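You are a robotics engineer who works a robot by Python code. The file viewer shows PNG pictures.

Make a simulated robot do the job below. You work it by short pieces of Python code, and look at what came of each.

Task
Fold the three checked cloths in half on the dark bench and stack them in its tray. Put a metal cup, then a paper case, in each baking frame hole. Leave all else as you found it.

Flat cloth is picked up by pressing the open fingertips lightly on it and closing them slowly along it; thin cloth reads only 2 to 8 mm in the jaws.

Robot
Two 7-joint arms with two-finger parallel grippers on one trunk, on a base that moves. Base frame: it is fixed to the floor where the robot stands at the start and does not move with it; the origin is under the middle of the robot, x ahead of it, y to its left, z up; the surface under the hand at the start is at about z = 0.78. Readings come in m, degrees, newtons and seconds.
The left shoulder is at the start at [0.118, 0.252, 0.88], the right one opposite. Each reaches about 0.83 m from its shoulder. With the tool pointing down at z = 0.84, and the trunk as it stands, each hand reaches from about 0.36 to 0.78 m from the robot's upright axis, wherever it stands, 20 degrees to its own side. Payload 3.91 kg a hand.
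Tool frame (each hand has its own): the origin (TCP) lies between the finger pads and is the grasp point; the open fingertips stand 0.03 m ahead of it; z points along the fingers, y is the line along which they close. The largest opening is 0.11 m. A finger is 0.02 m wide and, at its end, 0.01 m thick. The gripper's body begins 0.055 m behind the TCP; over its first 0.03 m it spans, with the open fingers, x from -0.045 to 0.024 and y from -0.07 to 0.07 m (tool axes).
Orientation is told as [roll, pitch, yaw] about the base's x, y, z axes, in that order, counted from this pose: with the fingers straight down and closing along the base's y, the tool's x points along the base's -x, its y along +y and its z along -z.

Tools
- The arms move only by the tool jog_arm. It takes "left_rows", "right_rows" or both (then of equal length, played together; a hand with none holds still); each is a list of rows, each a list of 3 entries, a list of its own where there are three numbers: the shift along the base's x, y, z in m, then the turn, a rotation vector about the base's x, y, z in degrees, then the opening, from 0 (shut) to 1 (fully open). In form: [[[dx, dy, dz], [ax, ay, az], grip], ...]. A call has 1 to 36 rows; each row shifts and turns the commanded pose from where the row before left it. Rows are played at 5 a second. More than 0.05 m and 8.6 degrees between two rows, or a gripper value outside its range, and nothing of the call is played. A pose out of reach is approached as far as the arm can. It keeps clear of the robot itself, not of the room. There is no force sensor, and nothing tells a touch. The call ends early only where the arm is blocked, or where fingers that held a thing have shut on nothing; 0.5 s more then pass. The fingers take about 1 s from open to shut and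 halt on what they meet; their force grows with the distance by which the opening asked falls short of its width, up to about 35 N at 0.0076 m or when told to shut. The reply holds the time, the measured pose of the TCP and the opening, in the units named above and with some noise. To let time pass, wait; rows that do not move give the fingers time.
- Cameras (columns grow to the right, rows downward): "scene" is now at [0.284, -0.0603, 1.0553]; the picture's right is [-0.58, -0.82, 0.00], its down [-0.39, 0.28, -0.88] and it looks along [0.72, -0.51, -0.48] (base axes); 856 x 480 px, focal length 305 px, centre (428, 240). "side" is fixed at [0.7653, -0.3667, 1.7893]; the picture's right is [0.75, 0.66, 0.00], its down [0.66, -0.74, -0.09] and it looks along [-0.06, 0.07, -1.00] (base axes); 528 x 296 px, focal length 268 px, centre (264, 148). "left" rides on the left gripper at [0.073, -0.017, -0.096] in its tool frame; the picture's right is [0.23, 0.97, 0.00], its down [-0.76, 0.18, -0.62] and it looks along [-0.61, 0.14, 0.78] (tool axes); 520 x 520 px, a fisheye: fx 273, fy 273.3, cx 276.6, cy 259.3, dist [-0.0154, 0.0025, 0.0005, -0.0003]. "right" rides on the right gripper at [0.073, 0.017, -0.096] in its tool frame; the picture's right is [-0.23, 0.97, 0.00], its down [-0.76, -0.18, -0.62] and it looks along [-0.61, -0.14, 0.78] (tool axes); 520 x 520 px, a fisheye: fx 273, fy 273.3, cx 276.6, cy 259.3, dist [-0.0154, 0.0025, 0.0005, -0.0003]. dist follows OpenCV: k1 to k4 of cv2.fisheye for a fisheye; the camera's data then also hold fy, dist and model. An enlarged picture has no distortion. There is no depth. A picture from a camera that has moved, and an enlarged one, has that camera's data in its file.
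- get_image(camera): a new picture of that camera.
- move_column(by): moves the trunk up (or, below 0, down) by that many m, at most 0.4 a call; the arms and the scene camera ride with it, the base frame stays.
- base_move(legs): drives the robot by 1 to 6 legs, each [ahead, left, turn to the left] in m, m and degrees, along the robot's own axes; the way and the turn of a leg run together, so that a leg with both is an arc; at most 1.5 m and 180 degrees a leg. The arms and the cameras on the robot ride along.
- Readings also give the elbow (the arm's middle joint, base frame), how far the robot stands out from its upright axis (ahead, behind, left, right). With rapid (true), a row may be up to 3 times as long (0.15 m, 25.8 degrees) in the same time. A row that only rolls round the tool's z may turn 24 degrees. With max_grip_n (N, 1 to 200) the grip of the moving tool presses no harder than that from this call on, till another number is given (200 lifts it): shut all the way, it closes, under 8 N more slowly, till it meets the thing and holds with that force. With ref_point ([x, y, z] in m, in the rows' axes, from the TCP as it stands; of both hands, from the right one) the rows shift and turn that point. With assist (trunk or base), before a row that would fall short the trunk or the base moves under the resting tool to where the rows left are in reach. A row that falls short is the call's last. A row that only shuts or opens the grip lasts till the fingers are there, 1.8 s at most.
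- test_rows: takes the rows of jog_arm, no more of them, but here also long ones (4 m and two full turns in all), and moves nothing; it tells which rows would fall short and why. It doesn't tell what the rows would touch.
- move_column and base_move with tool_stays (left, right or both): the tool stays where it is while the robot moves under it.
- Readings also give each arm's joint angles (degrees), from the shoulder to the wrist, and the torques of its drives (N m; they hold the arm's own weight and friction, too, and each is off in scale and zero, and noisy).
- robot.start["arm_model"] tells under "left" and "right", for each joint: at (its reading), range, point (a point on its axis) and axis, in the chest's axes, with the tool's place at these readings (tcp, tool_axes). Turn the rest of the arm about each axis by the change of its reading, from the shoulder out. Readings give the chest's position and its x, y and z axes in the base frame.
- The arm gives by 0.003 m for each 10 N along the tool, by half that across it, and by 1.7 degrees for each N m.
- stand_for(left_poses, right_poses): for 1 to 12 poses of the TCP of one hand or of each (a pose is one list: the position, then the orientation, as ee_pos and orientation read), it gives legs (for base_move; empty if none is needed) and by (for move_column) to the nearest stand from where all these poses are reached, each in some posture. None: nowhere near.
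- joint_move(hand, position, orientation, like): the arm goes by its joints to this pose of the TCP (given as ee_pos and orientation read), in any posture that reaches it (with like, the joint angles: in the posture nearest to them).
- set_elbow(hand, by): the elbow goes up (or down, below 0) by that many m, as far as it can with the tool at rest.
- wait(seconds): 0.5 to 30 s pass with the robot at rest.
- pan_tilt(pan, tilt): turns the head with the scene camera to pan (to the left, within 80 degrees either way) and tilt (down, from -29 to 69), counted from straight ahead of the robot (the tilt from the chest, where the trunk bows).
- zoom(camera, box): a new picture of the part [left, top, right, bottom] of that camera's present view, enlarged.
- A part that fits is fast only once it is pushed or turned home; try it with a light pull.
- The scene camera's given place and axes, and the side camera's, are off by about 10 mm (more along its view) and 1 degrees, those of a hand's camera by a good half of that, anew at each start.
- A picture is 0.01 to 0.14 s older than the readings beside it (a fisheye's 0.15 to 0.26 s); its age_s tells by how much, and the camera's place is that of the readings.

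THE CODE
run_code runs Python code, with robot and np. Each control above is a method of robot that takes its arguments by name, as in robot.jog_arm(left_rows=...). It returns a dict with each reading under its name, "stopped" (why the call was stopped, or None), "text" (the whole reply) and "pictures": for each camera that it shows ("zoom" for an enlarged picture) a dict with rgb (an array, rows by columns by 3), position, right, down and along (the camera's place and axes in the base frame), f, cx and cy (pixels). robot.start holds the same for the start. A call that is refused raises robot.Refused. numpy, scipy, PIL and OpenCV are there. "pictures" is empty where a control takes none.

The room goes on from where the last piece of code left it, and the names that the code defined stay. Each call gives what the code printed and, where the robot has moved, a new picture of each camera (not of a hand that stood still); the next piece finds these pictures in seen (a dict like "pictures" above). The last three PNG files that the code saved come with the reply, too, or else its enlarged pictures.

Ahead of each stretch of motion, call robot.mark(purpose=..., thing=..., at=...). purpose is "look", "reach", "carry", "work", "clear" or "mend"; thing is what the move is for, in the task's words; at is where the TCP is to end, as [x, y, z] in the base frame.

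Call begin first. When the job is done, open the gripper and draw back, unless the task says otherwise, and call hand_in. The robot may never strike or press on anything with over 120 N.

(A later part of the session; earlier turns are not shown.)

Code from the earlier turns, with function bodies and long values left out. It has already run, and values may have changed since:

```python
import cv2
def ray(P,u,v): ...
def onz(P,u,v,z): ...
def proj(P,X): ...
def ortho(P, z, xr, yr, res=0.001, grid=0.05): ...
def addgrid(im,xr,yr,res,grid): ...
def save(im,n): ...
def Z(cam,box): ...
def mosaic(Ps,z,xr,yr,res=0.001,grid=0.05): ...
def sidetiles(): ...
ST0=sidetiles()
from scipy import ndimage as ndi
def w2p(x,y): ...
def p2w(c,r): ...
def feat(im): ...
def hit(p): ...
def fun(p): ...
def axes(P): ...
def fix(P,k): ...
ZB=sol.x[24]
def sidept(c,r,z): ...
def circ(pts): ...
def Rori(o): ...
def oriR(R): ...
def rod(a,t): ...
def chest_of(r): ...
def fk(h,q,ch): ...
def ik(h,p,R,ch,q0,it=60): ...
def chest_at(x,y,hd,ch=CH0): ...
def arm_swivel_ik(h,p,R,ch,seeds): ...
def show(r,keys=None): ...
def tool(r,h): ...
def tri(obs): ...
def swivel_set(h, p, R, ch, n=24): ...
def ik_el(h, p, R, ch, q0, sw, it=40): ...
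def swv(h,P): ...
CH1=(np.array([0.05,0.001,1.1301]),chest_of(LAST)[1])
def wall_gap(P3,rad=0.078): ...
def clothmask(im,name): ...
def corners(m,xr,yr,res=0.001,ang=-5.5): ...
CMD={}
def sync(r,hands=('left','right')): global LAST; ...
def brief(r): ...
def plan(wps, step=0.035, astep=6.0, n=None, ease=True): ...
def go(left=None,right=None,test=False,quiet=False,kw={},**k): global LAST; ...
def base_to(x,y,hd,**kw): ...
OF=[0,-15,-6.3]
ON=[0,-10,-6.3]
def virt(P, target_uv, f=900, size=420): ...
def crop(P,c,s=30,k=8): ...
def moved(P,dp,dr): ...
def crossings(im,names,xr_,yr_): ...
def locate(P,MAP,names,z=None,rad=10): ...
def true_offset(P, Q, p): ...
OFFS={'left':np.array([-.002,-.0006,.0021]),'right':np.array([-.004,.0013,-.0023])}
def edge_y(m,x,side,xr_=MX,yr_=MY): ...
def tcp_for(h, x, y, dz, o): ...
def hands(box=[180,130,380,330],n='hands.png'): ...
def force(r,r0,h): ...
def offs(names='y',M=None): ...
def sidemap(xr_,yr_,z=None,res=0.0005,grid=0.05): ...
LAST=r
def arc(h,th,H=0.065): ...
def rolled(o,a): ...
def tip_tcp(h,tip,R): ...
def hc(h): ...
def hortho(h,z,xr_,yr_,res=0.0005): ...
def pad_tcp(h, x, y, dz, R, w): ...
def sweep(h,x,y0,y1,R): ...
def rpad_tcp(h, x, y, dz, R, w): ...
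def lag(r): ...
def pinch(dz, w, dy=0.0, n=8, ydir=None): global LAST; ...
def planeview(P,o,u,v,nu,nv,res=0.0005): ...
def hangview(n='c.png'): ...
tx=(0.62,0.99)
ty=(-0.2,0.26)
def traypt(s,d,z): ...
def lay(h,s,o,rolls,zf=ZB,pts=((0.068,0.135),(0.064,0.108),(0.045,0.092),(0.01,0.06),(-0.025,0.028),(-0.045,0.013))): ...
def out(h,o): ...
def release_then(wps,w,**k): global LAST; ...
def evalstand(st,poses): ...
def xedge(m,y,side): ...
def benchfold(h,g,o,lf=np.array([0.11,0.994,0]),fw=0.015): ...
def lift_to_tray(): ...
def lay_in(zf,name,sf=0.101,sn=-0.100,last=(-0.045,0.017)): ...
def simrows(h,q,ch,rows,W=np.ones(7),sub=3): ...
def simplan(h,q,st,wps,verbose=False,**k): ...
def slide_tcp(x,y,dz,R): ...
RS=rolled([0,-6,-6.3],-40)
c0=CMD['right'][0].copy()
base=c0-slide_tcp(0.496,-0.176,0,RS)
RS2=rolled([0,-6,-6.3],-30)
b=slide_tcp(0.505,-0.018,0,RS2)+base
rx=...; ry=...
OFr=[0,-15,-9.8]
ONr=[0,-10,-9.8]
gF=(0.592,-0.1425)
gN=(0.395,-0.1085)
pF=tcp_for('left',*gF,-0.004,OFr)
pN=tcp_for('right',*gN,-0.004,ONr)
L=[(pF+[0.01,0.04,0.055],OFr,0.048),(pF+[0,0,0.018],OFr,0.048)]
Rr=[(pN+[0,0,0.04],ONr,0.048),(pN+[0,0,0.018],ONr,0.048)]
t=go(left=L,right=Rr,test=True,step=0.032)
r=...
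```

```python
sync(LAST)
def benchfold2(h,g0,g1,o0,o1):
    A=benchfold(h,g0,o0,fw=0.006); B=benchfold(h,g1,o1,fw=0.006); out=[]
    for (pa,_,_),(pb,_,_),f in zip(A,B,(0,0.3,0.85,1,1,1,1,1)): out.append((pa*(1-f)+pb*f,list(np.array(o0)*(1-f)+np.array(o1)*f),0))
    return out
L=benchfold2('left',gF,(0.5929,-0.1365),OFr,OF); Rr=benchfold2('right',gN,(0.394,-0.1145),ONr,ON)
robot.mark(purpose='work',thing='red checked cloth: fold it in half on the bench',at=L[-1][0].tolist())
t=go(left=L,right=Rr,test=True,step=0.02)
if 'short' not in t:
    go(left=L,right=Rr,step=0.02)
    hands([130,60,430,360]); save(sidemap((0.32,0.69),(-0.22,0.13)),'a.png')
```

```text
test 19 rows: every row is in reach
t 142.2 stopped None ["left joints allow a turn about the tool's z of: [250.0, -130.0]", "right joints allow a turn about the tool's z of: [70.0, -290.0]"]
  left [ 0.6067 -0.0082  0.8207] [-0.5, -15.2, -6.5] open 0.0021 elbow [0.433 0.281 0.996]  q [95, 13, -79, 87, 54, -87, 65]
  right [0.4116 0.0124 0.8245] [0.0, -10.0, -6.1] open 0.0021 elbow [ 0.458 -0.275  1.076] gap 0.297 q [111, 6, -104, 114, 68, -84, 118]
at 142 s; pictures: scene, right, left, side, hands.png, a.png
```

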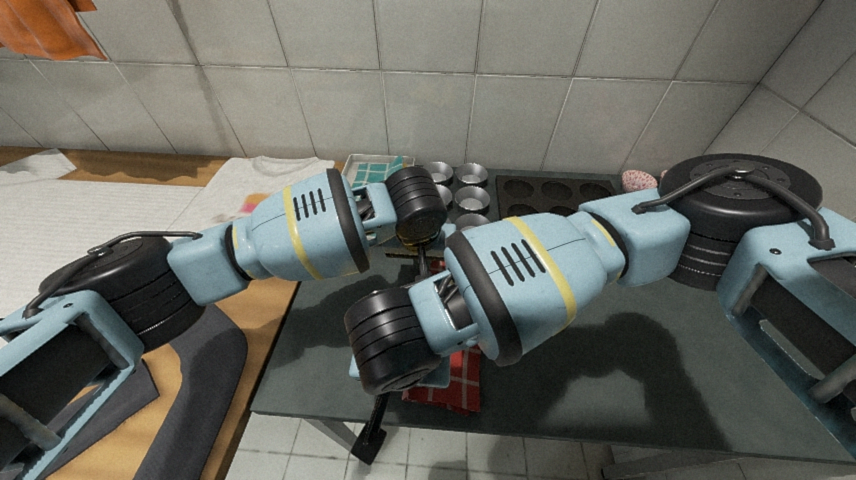

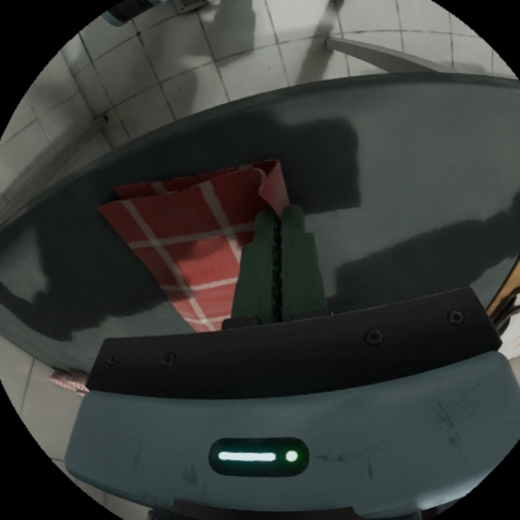

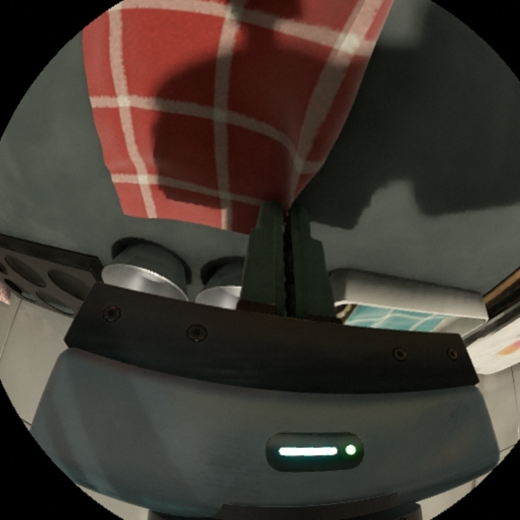

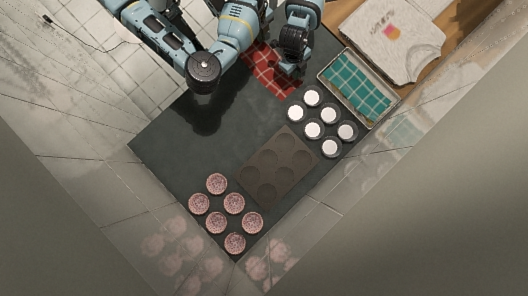

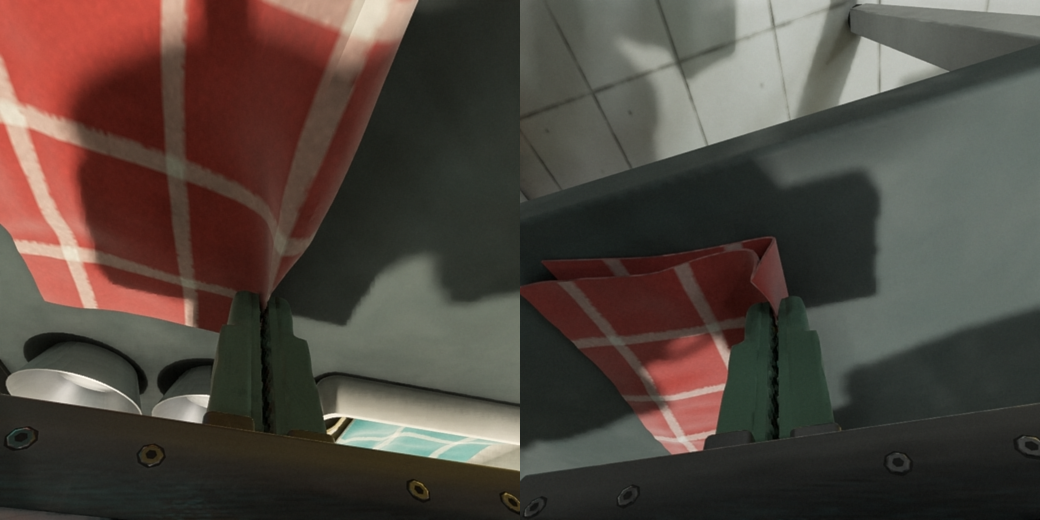

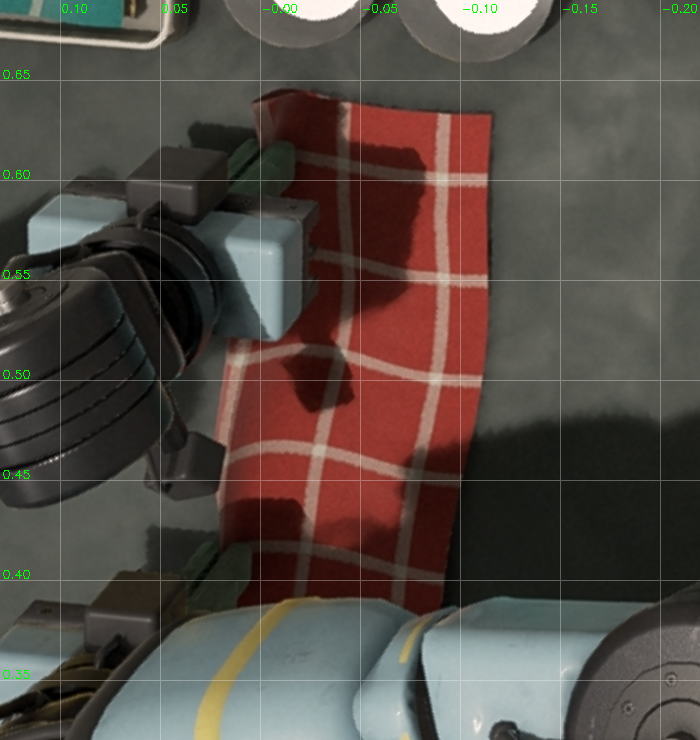

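```python
robot.mark(purpose='carry',thing='red checked cloth to the tray',at=[0.904,0.056,0.836])
lift_to_tray()
hands([130,60,430,360],'b.png')
a=mosaic([fix(P,'side') for P in ST0],0.806,tx,ty,res=0.001)
save(np.hstack([a,hortho('left',0.806,tx,ty,0.001),hortho('right',0.806,tx,ty,0.001)]),'a.png'); hangview()
```

```text
test 11 rows: every row is in reach
t 144.8 stopped None ["left joints allow a turn about the tool's z of: [230.0, -120.0]", "right joints allow a turn about the tool's z of: [60.0, -200.0]"]
  left [0.6425 0.0484 0.9694] [-0.3, -14.9, -6.4] open 0.0021 elbow [0.448 0.314 1.07 ]  q [107, 19, -69, 88, 66, -99, 57]
  right [0.4478 0.0678 0.9745] [0.1, -9.8, -6.0] open 0.0021 elbow [ 0.457 -0.235  1.158] gap 0.337 q [124, -1, -89, 102, 87, -93, 109]
base [0.1923, -0.0184, -0.3] chest [0.2425, -0.0189, 1.1319]
t 146.7 stopped None []
  left [0.7751 0.0451 0.9684] [-0.3, -14.9, -6.6] open 0.0021 elbow [0.581 0.311 1.07 ]  q [107, 19, -69, 88, 66, -99, 57]
  right [0.5804 0.0651 0.9737] [0.1, -9.7, -6.2] open 0.0021 elbow [ 0.588 -0.238  1.158] gap 0.344 q [124, -1, -89, 103, 87, -93, 109]
{'left': array([0.78107903, 0.04452073, 0.94065309]), 'right': array([0.58293076, 0.06640615, 0.94152894])}
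at 148 s; pictures: scene, right, left, side, b.png, a.png, c.png
```

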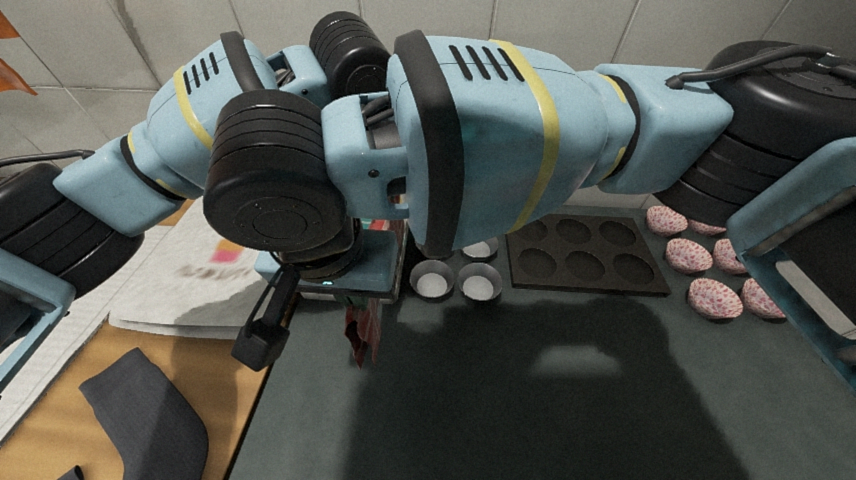

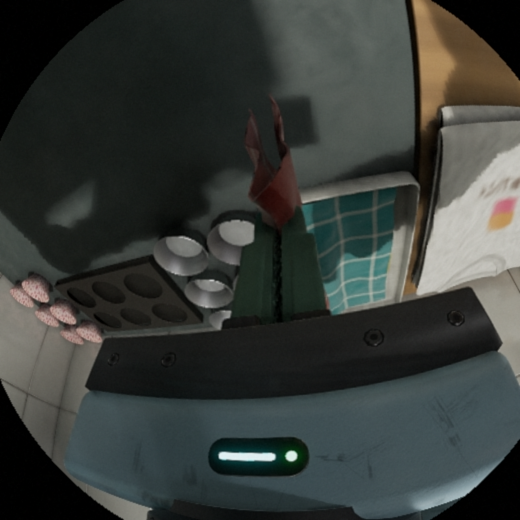

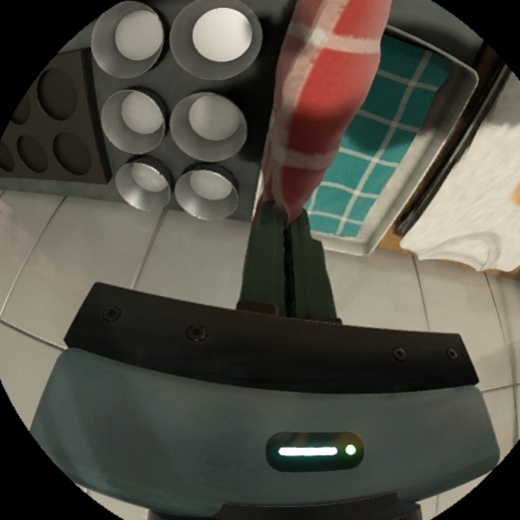

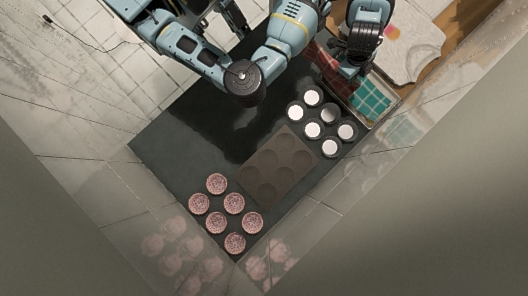

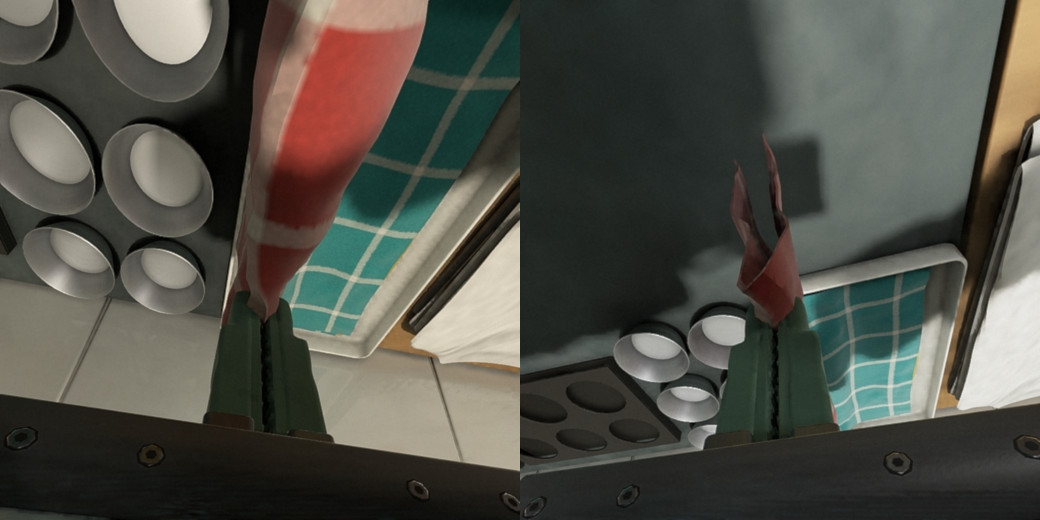

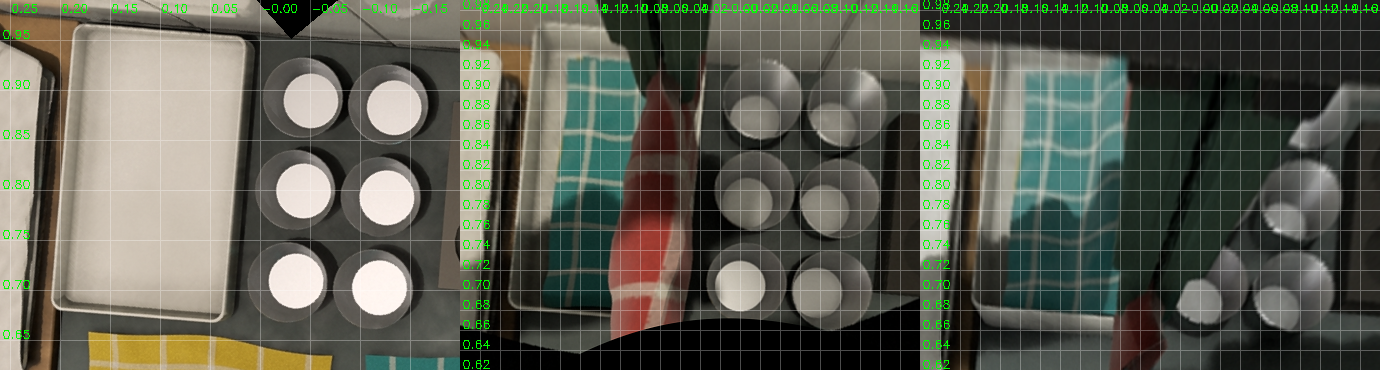

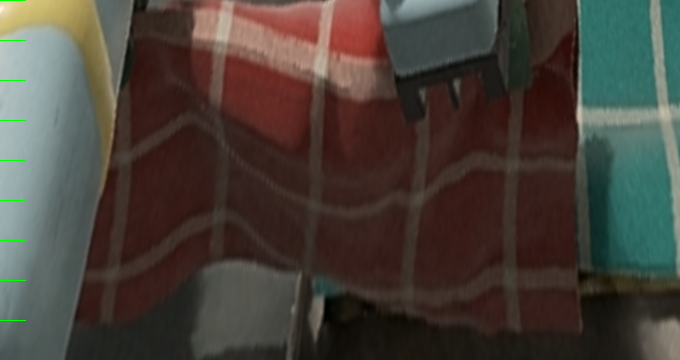

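```python
lay_in(ZB+0.01,'red checked cloth',sf=0.1015,sn=-0.0995,last=(-0.048,0.019))
```

```text
test 26 rows: every row is in reach
t 153.4 stopped None ["left joints allow a turn about the tool's z of: [210.0, -140.0]", "right joints allow a turn about the tool's z of: [80.0, -200.0]"]
  left [0.9064 0.0514 0.8391] [4.8, -18.3, -4.8] open 0.0021 elbow [0.583 0.201 1.042]  q [103, 0, -73, 38, 53, -75, 35]
  right [0.7098 0.0607 0.8426] [16.1, -12.3, -4.9] open 0.0021 elbow [ 0.587 -0.284  1.065] gap 0.297 q [109, 7, -96, 87, 70, -66, 87]
at 153 s; pictures: scene, right, left, side, b.png, c.png
```

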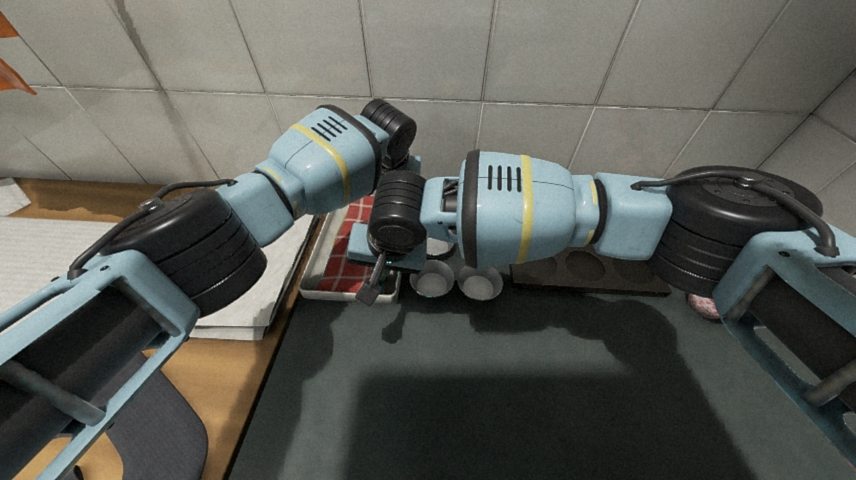

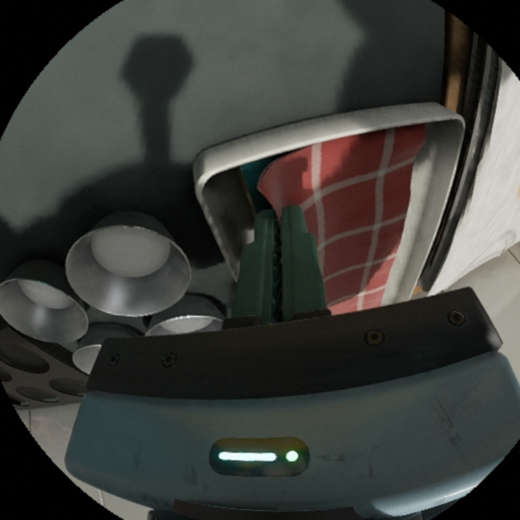

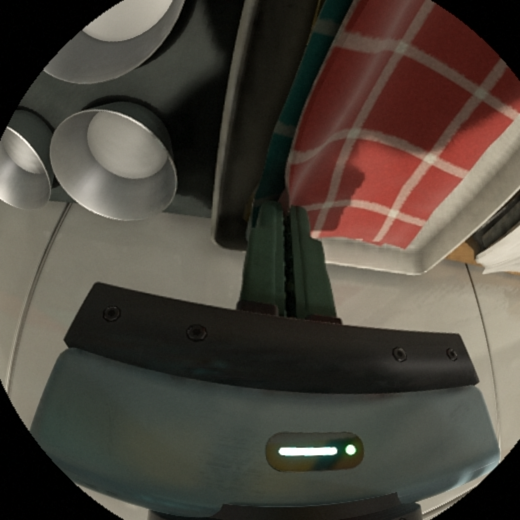

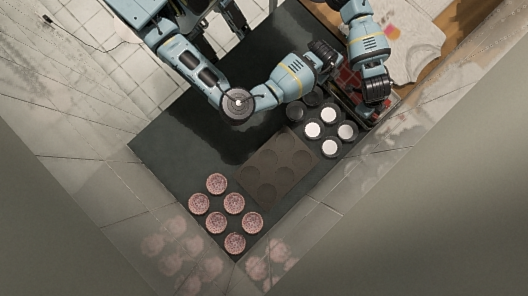

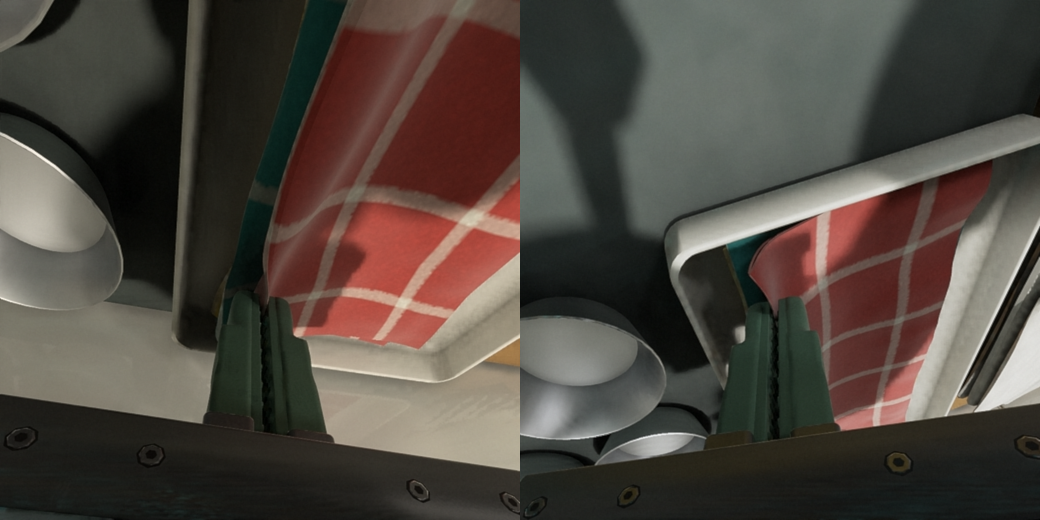

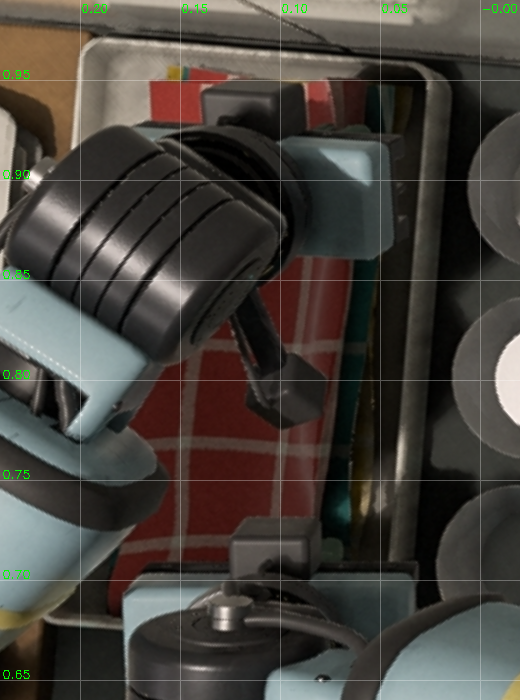

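```python
CUPS={'FL':(0.893,-0.043),'FR':(0.886,-0.1285),'ML':(0.8005,-0.0355),'MR':(0.7935,-0.121),'NL':(0.7085,-0.028),'NR':(0.7015,-0.113)}
HOLES={'F1':(0.8366,-0.2371),'F2':(0.829,-0.3264),'F3':(0.8218,-0.4157),'N1':(0.7473,-0.2295),'N2':(0.7397,-0.3188),'N3':(0.7325,-0.408)}
CASES={'FL':(0.851,-0.5275),'FR':(0.8525,-0.6225),'ML':(0.755,-0.52),'MR':(0.7535,-0.6135),'NL':(0.661,-0.511),'NR':(0.661,-0.606)}
def gpose(c,z,yaw,pitch,depth=0.008,h='right'):
    R=Rori([0,pitch,yaw]); return np.array([c[0],c[1],z])-(0.03-depth)*R[:,2]-OFFS[h],R
def seqsim(st,q,items,sw=None):
    ch=chest_at(*st,ch=CH1); res=[]
    if sw is not None:
        p,R=gpose(*items[0]); q,e,P=ik_el('right',p,R,ch,q,sw)
    for it in items:
        p,R=gpose(*it); q,info=simplan('right',q,st,[(p,R,0)],step=0.049,astep=8,ease=False); w=info.split()
        res.append((float(w[1]),float(w[3]),q.copy(),float(w[-3])))
    Q=np.array([r[2] for r in res])
    return q,'gap %.3f err %.3f ez %.2f'%(min(r[0] for r in res),max(r[1] for r in res),min(r[3] for r in res))+' min '+str(Q.min(0).round().astype(int).tolist())+' max '+str(Q.max(0).round().astype(int).tolist())
casesq=[]
for c,hh in (('NR','N1'),('MR','N3'),('FR','F1'),('NL','F3')):
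    casesq+=[(CASES[c],0.811,-50,-33),(HOLES[hh],0.83,-50,-33)]
for st in [(0.19,-0.02,0),(0.19,-0.02,15),(0.19,-0.02,30),(0.15,-0.02,20),(0.15,-0.02,35),(0.1,0.0,30),(0.12,0.0,45)]:
    for sw in (55,75,110,135):
        q,s=seqsim(st,[90,50,-90,100,50,-80,60],casesq,sw); print(st,sw,s)
save(Z('side',[170,0,310,79])['rgb'],'a.png')
```

```text
(0.19, -0.02, 0) 55 gap -0.024 err 0.000 ez 0.87 min [29, 20, -60, 53, 23, -115, 53] max [87, 75, 8, 117, 42, -68, 100]
(0.19, -0.02, 0) 75 gap -0.024 err 0.000 ez 0.89 min [28, 20, -60, 53, 23, -115, 53] max [87, 75, -4, 117, 42, -68, 100]
(0.19, -0.02, 0) 110 gap -0.037 err 0.000 ez 1.12 min [122, 18, -147, 53, 47, -80, 69] max [145, 82, -124, 117, 82, -45, 133]
(0.19, -0.02, 0) 135 gap -0.036 err 0.000 ez 1.12 min [123, 17, -147, 53, 47, -79, 69] max [149, 82, -126, 117, 83, -45, 133]
(0.19, -0.02, 15) 55 gap -0.009 err 0.063 ez 0.95 min [136, 40, -147, 70, 33, -82, 56] max [170, 131, -135, 125, 72, -45, 142]
(0.19, -0.02, 15) 75 gap -0.009 err 0.000 ez 0.99 min [136, 40, -147, 70, 36, -82, 63] max [160, 125, -133, 125, 72, -45, 142]
(0.19, -0.02, 15) 110 gap -0.018 err 0.000 ez 1.08 min [106, 49, -108, 70, 40, -99, 72] max [113, 110, -100, 125, 63, -54, 131]
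(0.19, -0.02, 15) 135 gap 0.001 err 0.000 ez 0.97 min [48, 45, -66, 70, 33, -115, 66] max [82, 112, -47, 125, 55, -41, 114]
(0.19, -0.02, 30) 55 gap 0.034 err 0.097 ez 0.96 min [131, 64, -147, 76, 36, -88, 53] max [148, 147, -113, 133, 59, -58, 151]
(0.19, -0.02, 30) 75 gap 0.034 err 0.097 ez 0.97 min [131, 64, -147, 76, 36, -88, 54] max [146, 146, -113, 133, 59, -58, 151]
(0.19, -0.02, 30) 110 gap 0.027 err 0.000 ez 1.10 min [112, 73, -119, 76, 37, -96, 69] max [125, 135, -113, 130, 61, -51, 138]
(0.19, -0.02, 30) 135 gap 0.040 err 0.000 ez 1.08 min [84, 74, -106, 76, 35, -101, 74] max [96, 128, -83, 130, 68, -36, 133]
(0.15, -0.02, 20) 55 gap 0.005 err 0.050 ez 0.95 min [136, 45, -147, 60, 33, -82, 54] max [170, 132, -131, 120, 80, -42, 138]
(0.15, -0.02, 20) 75 gap 0.005 err 0.000 ez 0.99 min [136, 45, -147, 60, 37, -79, 62] max [159, 126, -130, 120, 80, -42, 137]
(0.15, -0.02, 20) 110 gap -0.005 err 0.000 ez 1.09 min [108, 53, -109, 60, 42, -95, 67] max [115, 112, -102, 120, 68, -50, 128]
(0.15, -0.02, 20) 135 gap 0.019 err 0.000 ez 0.99 min [50, 49, -73, 60, 33, -111, 61] max [80, 112, -43, 120, 60, -40, 115]
(0.15, -0.02, 35) 55 gap 0.057 err 0.044 ez 0.96 min [138, 73, -147, 66, 34, -98, 51] max [170, 147, -110, 130, 60, -63, 125]
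(0.15, -0.02, 35) 75 gap 0.057 err 0.000 ez 0.97 min [138, 73, -147, 66, 37, -89, 53] max [154, 146, -111, 126, 60, -58, 135]
(0.15, -0.02, 35) 110 gap 0.042 err 0.000 ez 1.10 min [113, 78, -120, 66, 40, -93, 63] max [125, 136, -113, 126, 67, -49, 132]
(0.15, -0.02, 35) 135 gap 0.057 err 0.000 ez 1.09 min [86, 79, -109, 66, 40, -96, 67] max [97, 129, -85, 126, 76, -34, 130]
(0.1, 0.0, 30) 55 gap 0.057 err 0.000 ez 0.93 min [127, 60, -147, 40, 32, -83, 42] max [170, 138, -117, 112, 104, -38, 129]
(0.1, 0.0, 30) 75 gap 0.057 err 0.000 ez 1.00 min [127, 60, -147, 40, 39, -83, 48] max [155, 131, -118, 112, 104, -38, 129]
(0.1, 0.0, 30) 110 gap 0.044 err 0.000 ez 1.10 min [109, 67, -116, 40, 45, -89, 49] max [123, 120, -109, 112, 91, -42, 123]
(0.1, 0.0, 30) 135 gap 0.066 err 0.000 ez 1.06 min [76, 68, -95, 40, 48, -95, 48] max [91, 116, -73, 112, 79, -34, 117]
(0.12, 0.0, 45) 55 gap 0.076 err 0.000 ez 1.07 min [120, 97, -126, 48, 43, -94, 43] max [141, 147, -111, 125, 68, -50, 118]
(0.12, 0.0, 45) 75 gap 0.076 err 0.000 ez 1.07 min [120, 97, -126, 48, 43, -94, 43] max [141, 147, -111, 125, 68, -50, 118]
(0.12, 0.0, 45) 110 gap 0.076 err 0.000 ez 1.08 min [114, 97, -123, 48, 45, -91, 45] max [134, 145, -110, 125, 75, -45, 121]
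(0.12, 0.0, 45) 135 gap 0.076 err 0.000 ez 1.11 min [91, 96, -122, 48, 45, -87, 46] max [110, 137, -91, 125, 94, -28, 125]
at 153 s; pictures: a.png
```

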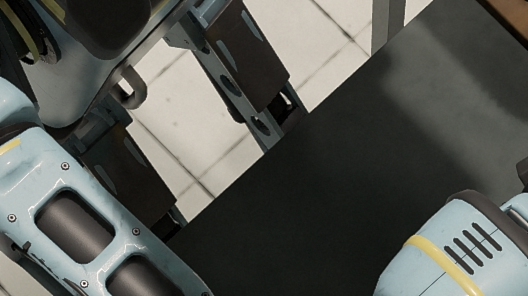

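```python
c={h:CMD[h][0].copy() for h in CMD}; Rc={h:CMD[h][1].copy() for h in CMD}
def relpose(p,R,st_from,ch_to):
    # pose that rides from chest ch_to back to the present chest
    cp,cR=chest_of(LAST); T=cR@ch_to[1].T
    return cp+T@(p-ch_to[0]),T@R
CUPSEQ=[('NR','N3'),('MR','F3'),('FR','F2'),('NL','N2'),('ML','N1'),('FL','F1')]
CASESEQ=[('NL','N1'),('ML','F1'),('FL','F2'),('NR','N2'),('MR','N3'),('FR','F3')]
items=[]
for a,b in CUPSEQ: items+=[(CUPS[a],0.806,-50,-28),(CUPS[a],0.85,-50,-28),(HOLES[b],0.85,-50,-28),(HOLES[b],0.81,-50,-28)]
items2=[]
for a,b in CASESEQ: items2+=[(CASES[a],0.811,-50,-32),(CASES[a],0.86,-50,-32),(HOLES[b],0.86,-50,-32),(HOLES[b],0.82,-50,-32)]
for st in [(0.10,0.0,25),(0.12,-0.005,35),(0.09,0.005,32),(0.13,-0.01,42)]:
    cht=chest_at(*st,ch=CH1); p,R=gpose(CUPS['NR'],0.88,-50,-28); pr,Rr_=relpose(p,R,None,cht)
    q,info=simplan('right',LAST['right_joint angles'],chest_of(LAST),[(c['right']-0.04*Rc['right'][:,2],None,0),(c['right']+[-0.04,-0.2,0.07],[0,-20,-20],0)])
    print(st,pr.round(3),info)
    q,s=seqsim(st,q,items); print('   cups',s)
    q,s=seqsim(st,q,items2); print('   cases',s)
```

```text
(0.1, 0.0, 25) [ 0.687 -0.371  0.904] gap 0.161 err 0.000 J2 7..31 J4 88..117 J6 -87 J7 87..107 J5 69..72 elbow z 1.07 sw 96
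   cups gap 0.072 err 0.000 ez 1.08 min [112, 21, -114, 40, 55, -96, 86] max [125, 93, -105, 111, 73, -65, 139]
   cases gap 0.027 err 0.000 ez 1.08 min [103, 59, -114, 34, 47, -91, 46] max [122, 116, -99, 113, 87, -47, 122]
(0.12, -0.005, 35) [ 0.605 -0.436  0.904] gap 0.161 err 0.000 J2 7..31 J4 88..117 J6 -87 J7 87..107 J5 69..72 elbow z 1.07 sw 96
   cups gap 0.077 err 0.000 ez 1.10 min [114, 43, -126, 68, 51, -99, 86] max [136, 113, -105, 124, 76, -67, 149]
   cases gap 0.055 err 0.000 ez 1.07 min [105, 77, -120, 51, 44, -94, 52] max [130, 134, -96, 122, 85, -42, 126]
(0.09, 0.005, 32) [ 0.646 -0.438  0.904] gap 0.161 err 0.000 J2 7..31 J4 88..117 J6 -87 J7 87..107 J5 69..72 elbow z 1.07 sw 96
   cups gap 0.088 err 0.000 ez 1.10 min [115, 35, -120, 53, 54, -96, 84] max [130, 104, -106, 116, 76, -64, 142]
   cases gap 0.054 err 0.000 ez 1.08 min [100, 70, -115, 29, 46, -90, 39] max [126, 124, -97, 113, 100, -43, 122]
(0.13, -0.01, 42) [ 0.547 -0.473  0.904] gap 0.161 err 0.000 J2 7..31 J4 88..117 J6 -87 J7 87..107 J5 69..72 elbow z 1.07 sw 96
   cups gap 0.089 err 0.000 ez 1.07 min [114, 52, -146, 79, 46, -100, 84] max [157, 126, -104, 131, 80, -70, 154]
   cases gap 0.074 err 0.000 ez 1.02 min [97, 90, -124, 55, 43, -97, 51] max [133, 147, -92, 127, 88, -39, 125]
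at 153 s; pictures: none, as the robot has not moved
```

```python
pH,RH=gpose(CUPS['NR'],0.865,-50,-28)
robot.mark(purpose='clear',thing='red checked cloth',at=pH.tolist())
WL=[(c['left']-0.04*Rc['left'][:,2],None,0.026),(c['left']+[-0.09,0.09,0.10],OF,0.03),([0.66,0.27,0.98],[0,-10,0],0.03)]
WR=[(c['right']-0.04*Rc['right'][:,2],None,0.026),(c['right']+[-0.02,-0.08,0.07],rolled([0,-18,-25],8),0.06),(pH,RH,0.094)]
r=release_then({'left':WL,'right':WR},0.024,step=0.03,astep=7)
save(sidemap((0.64,0.99),(-0.2,0.24)),'a.png')
if r is not None and r['stopped'] is None:
    robot.mark(purpose='reach',thing='first metal cup',at=pH.tolist())
    base_to(0.12,-0.012,35,tool_stays='right')
    r=robot.pan_tilt(pan=-50,tilt=45); LAST=r; print(r['head pan, tilt'],r['stands out'])
```

```text
t 157.6 stopped None ["left joints allow a turn about the tool's z of: [230.0, -110.0]", "right joints allow a turn about the tool's z of: [40.0, -310.0]"]
  left [0.6589 0.2705 0.9805] [-0.1, -10.2, -0.2] open 0.03 elbow [0.448 0.506 1.075]  q [99, 60, -59, 121, 80, -102, 56]
  right [ 0.6969 -0.1068  0.8871] [0.0, -27.9, -50.2] open 0.0926 elbow [ 0.586 -0.336  1.114] gap 0.246 q [118, 16, -101, 101, 68, -99, 136]
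base [0.1192, -0.0108, 35.0] chest [0.1598, 0.0161, 1.1306]
t 163.2 stopped None []
  left [0.3343 0.4932 0.9804] [0.0, -10.1, 35.0] open 0.03 elbow [0.026 0.564 1.075]  q [100, 59, -59, 121, 81, -102, 56]
  right [ 0.6962 -0.108   0.8871] [0.3, -27.9, -50.0] open 0.0926 elbow [ 0.612 -0.34   1.123] gap 0.244 q [122, 68, -107, 124, 66, -100, 141]
[-49.9, 45.0] [0.5, 0.3, 0.6, 0.62]
at 165 s; pictures: scene, right, left, side, a.png
```

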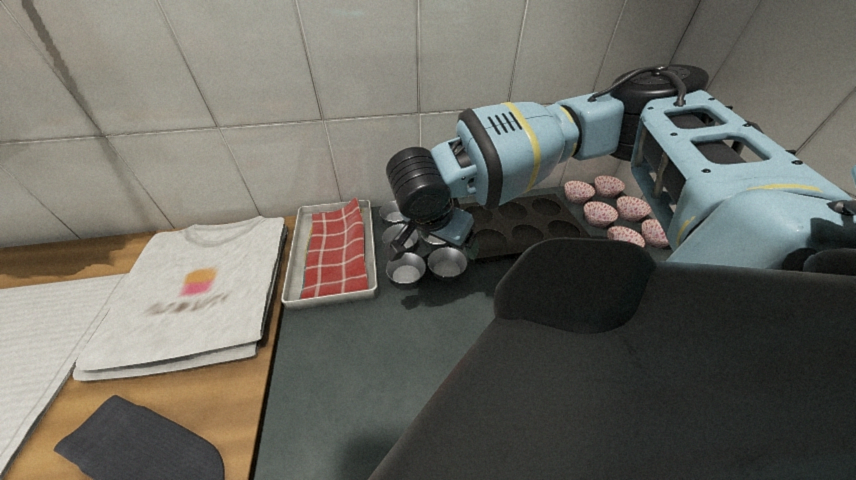

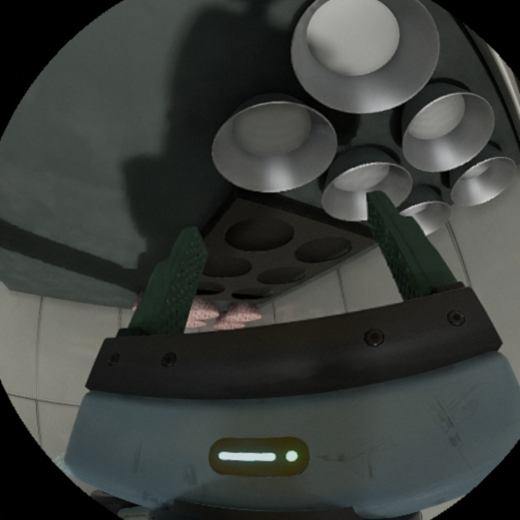

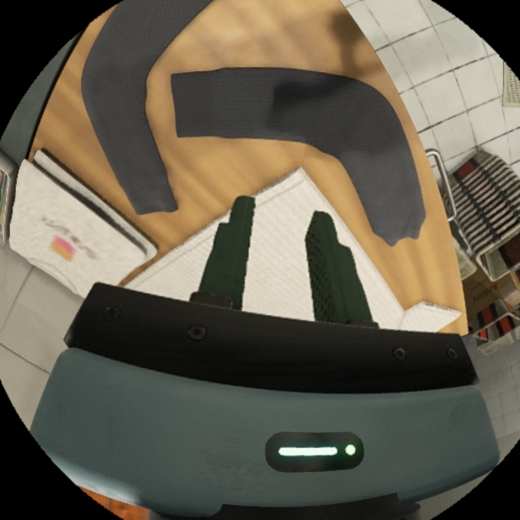

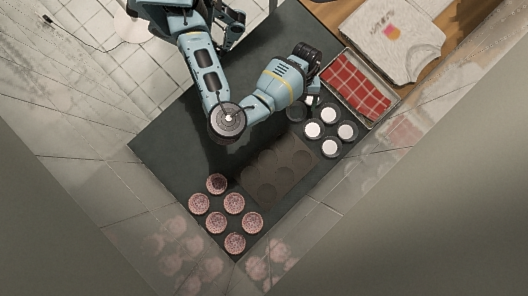

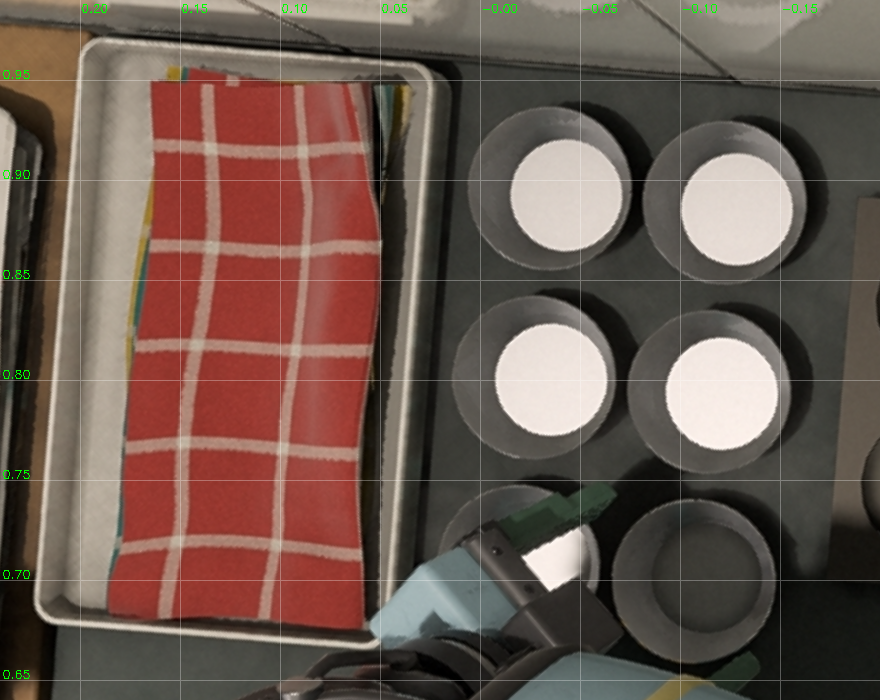

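```python
from scipy.optimize import minimize
TH=np.linspace(0,2*np.pi,120,endpoint=False); CS=np.c_[np.cos(TH),np.sin(TH),0*TH]
def rimscore(P,G,c,r):
    U=proj(P,c+r*CS); U2=proj(P,c+(r+0.001)*CS); T=np.roll(U,-1,0)-np.roll(U,1,0); N=np.c_[T[:,1],-T[:,0]]; N/=np.linalg.norm(N,axis=1)[:,None]+1e-9
    f=lambda V: ndi.map_coordinates(G,[V[:,1],V[:,0]],order=1,mode='nearest')
    U=np.nan_to_num(U); N=np.nan_to_num(N)
    d=np.abs(f(U+N)-f(U-N)); return np.mean(np.tanh(d/0.25))
def fitrims(P,cs,r,z,span=0.006,fixz=False):
    G=np.log(ndi.gaussian_filter(P['rgb'].astype(float).mean(2),0.8)+12)
    cs=[np.array([*c,z]) for c in cs]; sc=lambda d: np.mean([rimscore(P,G,c+d,r) for c in cs])
    g=np.arange(-span,span+1e-9,0.0015); cand=[np.array([a,b,e]) for a in g for b in g for e in ([0] if fixz else np.arange(-0.0045,0.0046,0.0015))]
    d0=max(cand,key=sc); k=np.array([1,1,0 if fixz else 1])
    s=minimize(lambda d:-sc(d*k),d0,method='Nelder-Mead',options=dict(initial_simplex=[d0]+[d0+0.0008*e for e in np.eye(3)],xatol=5e-5,fatol=1e-4))
    return s.x*k,-s.fun
def drawrims(P,cs,r,z,d=0,col=(255,0,0),im=None):
    im=P['rgb'].copy() if im is None else im
    for c in cs:
        for u in np.nan_to_num(proj(P,np.array([*c,z])+d+r*CS[::3])): cv2.circle(im,(int(round(u[0])),int(round(u[1]))),1,col,-1)
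    return im
P=hc('right')
for names in (['NR'],['NL'],['NR','NL','ML','MR']):
    d,s=fitrims(P,[CUPS[n] for n in names],0.0397,0.806); print(names,(d*1000).round(1),round(s,2))
save(cv2.resize(drawrims(P,CUPS.values(),0.0397,0.806,d),None,fx=1.8,fy=1.8),'a.png')
Ps=[fix(P_,'side') for P_ in ST0]
Pq=fix(Z('side',[270,75,370,165]),'side')
for n in ('FL','FR','ML','MR'):
    print(n,[ (r_,(fitrims(Pq,[CUPS[n]],r_,0.806,0.003,True)[0][:2]*1000).round(1),round(fitrims(Pq,[CUPS[n]],r_,0.806,0.003,True)[1],2)) for r_ in (0.039,0.0395,0.04)])
save(Z('scene',[250,185,410,320])['rgb'],'b.png')
```

```text
['NR'] [ 2.7 -0.4  5.4] 0.99
['NL'] [ 3.8 -1.   5.6] 0.77
['NR', 'NL', 'ML', 'MR'] [ 3.2 -0.9  5. ] 0.84
FL [(0.039, array([1.2, 2. ]), np.float64(0.72)), (0.0395, array([-0.6,  1.3]), np.float64(0.85)), (0.04, array([-0.5,  1.1]), np.float64(0.9))]
FR [(0.039, array([0.9, 0.4]), np.float64(0.72)), (0.0395, array([-0.6,  1.3]), np.float64(0.86)), (0.04, array([-0.5,  1.3]), np.float64(0.9))]
ML [(0.039, array([-0.3,  1.4]), np.float64(0.71)), (0.0395, array([-0.3,  1.5]), np.float64(0.83)), (0.04, array([-0.3,  1.2]), np.float64(0.88))]
MR [(0.039, array([-0.5,  1.2]), np.float64(0.71)), (0.0395, array([-0.3,  1.4]), np.float64(0.82)), (0.04, array([-0.2,  1.4]), np.float64(0.85))]
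at 165 s; pictures: a.png, b.png
```

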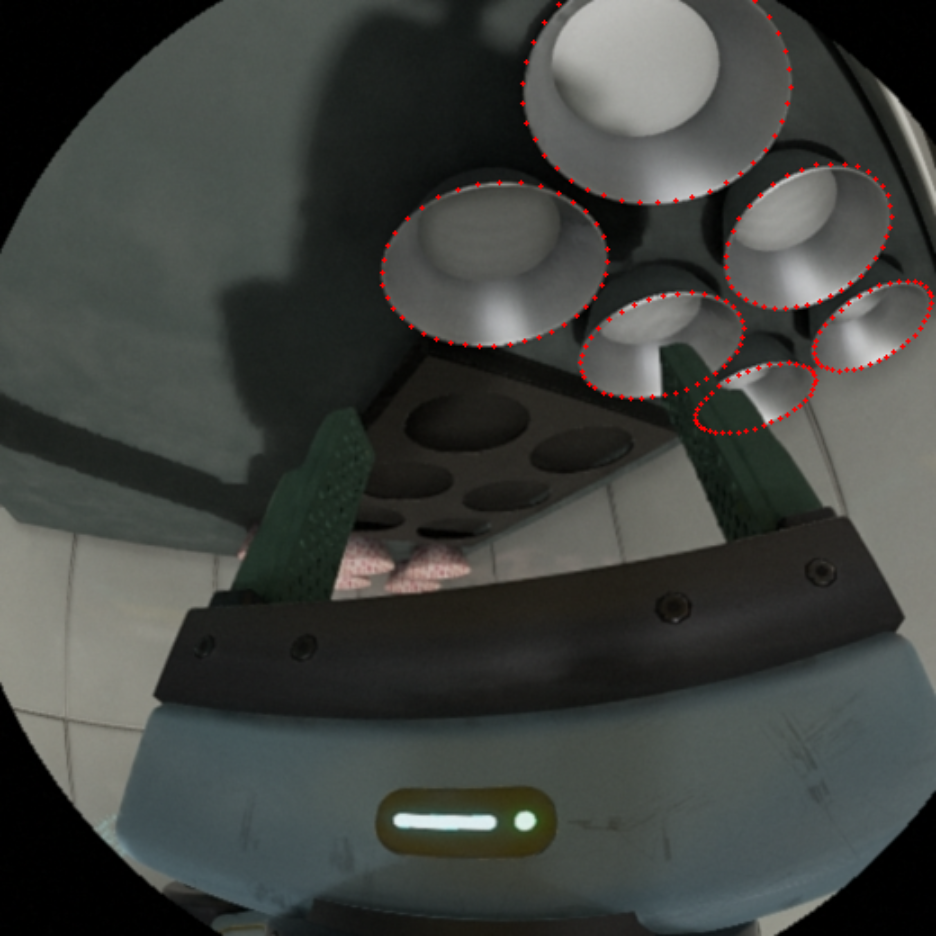

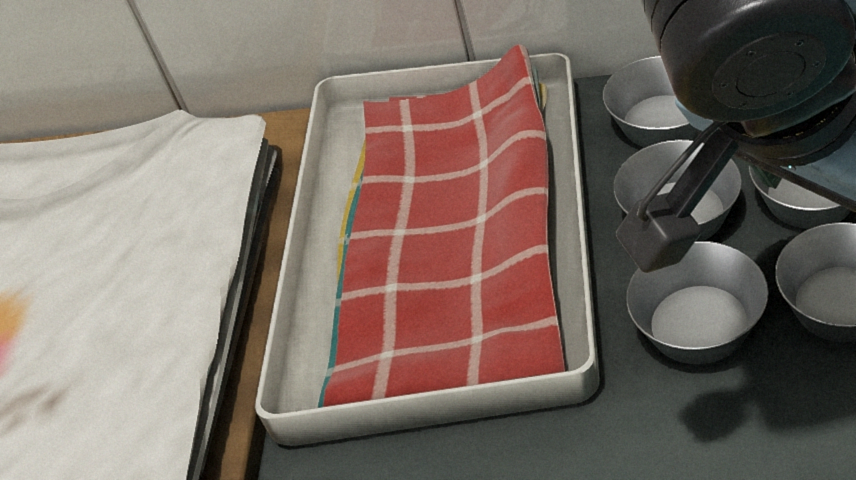

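```python
d,s=fitrims(P,[CUPS[n] for n in ('NR','NL','ML','MR')],0.040,0.806,span=0.005); print((d*1000).round(1),s)
Pa=fix(Z('scene',[250,185,410,320]),'scene'); Pb=fix(Z('side',[330,70,410,135]),'side')
save(Pb['rgb'],'a.png'); save(Z('scene',[320,190,380,235])['rgb'],'b.png')
Pl_=hc('left'); save(Z('left',[0,130,110,300])['rgb'],'c.png')
print(proj(Pb,np.array([[0.948,0.062,0.80],[0.94,0.05,0.82]])))
```

```text
[ 3.6 -1.2  4.7] 0.8618766036862502
[[292.30051371 228.1109913 ]
 [285.56684193 227.69889181]]
at 165 s; pictures: a.png, b.png, c.png
```

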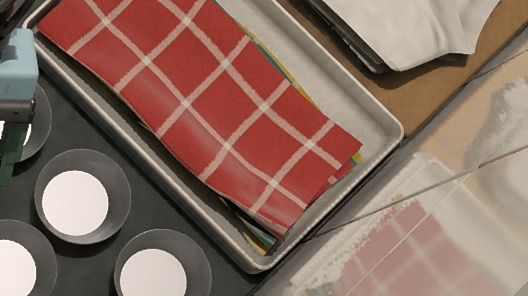

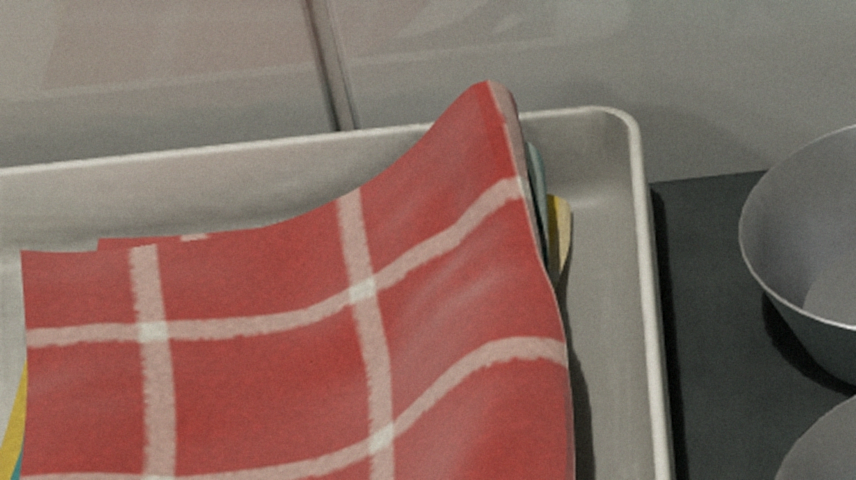

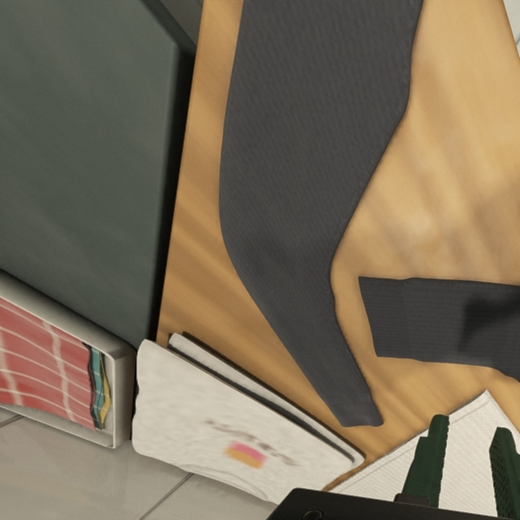

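```python
Pc_=fix(Z('scene',[320,190,380,235]),'scene')
print('red crease far',tri([(Pc_,490,82),(Pb,288,229)]).round(4))
print('red far-left corner',tri([(Pc_,22,251),(Pb,363,145)]).round(4))
print('red stripe x 1',tri([(Pc_,360,291),(Pb,301,177)]).round(4), tri([(Pc_,152,331),(Pb,311,146)]).round(4))
print('tray far-right rim',tri([(Pc_,625,112),(Pb,258,272)]).round(4))
Pl2=fix(Z('left',[0,215,40,275]),'left'); save(Pl2['rgb'],'a.png')
```

```text
red crease far [0.9406 0.0467 0.8267]
red far-left corner [0.9485 0.1581 0.7938]
red stripe x 1 [0.9235 0.0926 0.7928] [0.9172 0.1307 0.7894]
tray far-right rim [0.9501 0.0151 0.804 ]
at 165 s; pictures: a.png
```

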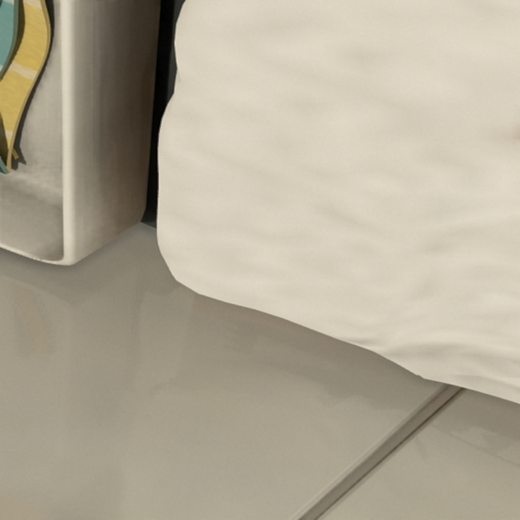

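```python
OFFS['right']=np.array([-0.003,0.0012,-0.003])
RP=Rori([0,-22,-15])
def pat(x,y,z): p=np.array([x,y,z+0.0035])-0.03*RP[:,2]-OFFS['right']; return p
W=[(pat(0.85,0.035,0.86),RP,0.012),(pat(0.912,0.066,0.842),RP,0.0),(pat(0.916,0.060,0.815),RP,0.0),(pat(0.916,0.052,0.797),RP,0.0)]
W2=[(pat(0.914,0.052,0.83),RP,0.0),(pat(0.86,0.02,0.865),RP,0.03)]
robot.mark(purpose='work',thing='stack of cloths: pat the raised creases down',at=W[-1][0].tolist())
t=go(right=W+W2,test=True,step=0.025)
if 'short' not in t:
    r0=LAST; r=go(right=W,step=0.025); lag(r)
    a=Z('right',[150,100,410,360])['rgb']
    go(right=W2,step=0.025)
    save(np.hstack([a,Z('right',[130,60,430,360])['rgb']]),'a.png'); save(Z('scene',[250,185,410,320])['rgb'],'b.png')
```

```text
test 22 rows: every row is in reach
t 168.6 stopped None ["right joints allow a turn about the tool's z of: [90.0, -250.0]"]
  left [0.334  0.4934 0.9803] [-0.1, -10.1, 35.0] open 0.03 elbow [0.026 0.564 1.075]  q [99, 59, -59, 121, 81, -102, 56]
  right [0.9078 0.0539 0.8311] [0.1, -22.0, -15.2] open 0.0 elbow [ 0.65  -0.158  1.086] gap 0.428 q [112, 36, -102, 57, 72, -69, 79]
left lag mm [-0.3  0.2 -0.1] F [-0.2 -0.1  0.9]
right lag mm [-0.3  0.2 -0.2] F [ 0.1 -0.3 -7.9]
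t 170.3 stopped None ["right joints allow a turn about the tool's z of: [80.0, -260.0]"]
  left [0.3339 0.4934 0.9801] [-0.1, -10.1, 35.0] open 0.03 elbow [0.026 0.564 1.076]  q [99, 59, -59, 121, 80, -102, 56]
  right [0.851  0.022  0.8996] [0.1, -22.3, -15.1] open 0.03 elbow [ 0.648 -0.233  1.13 ] gap 0.353 q [121, 49, -103, 84, 71, -78, 89]
at 170 s; pictures: scene, right, side, a.png, b.png
```

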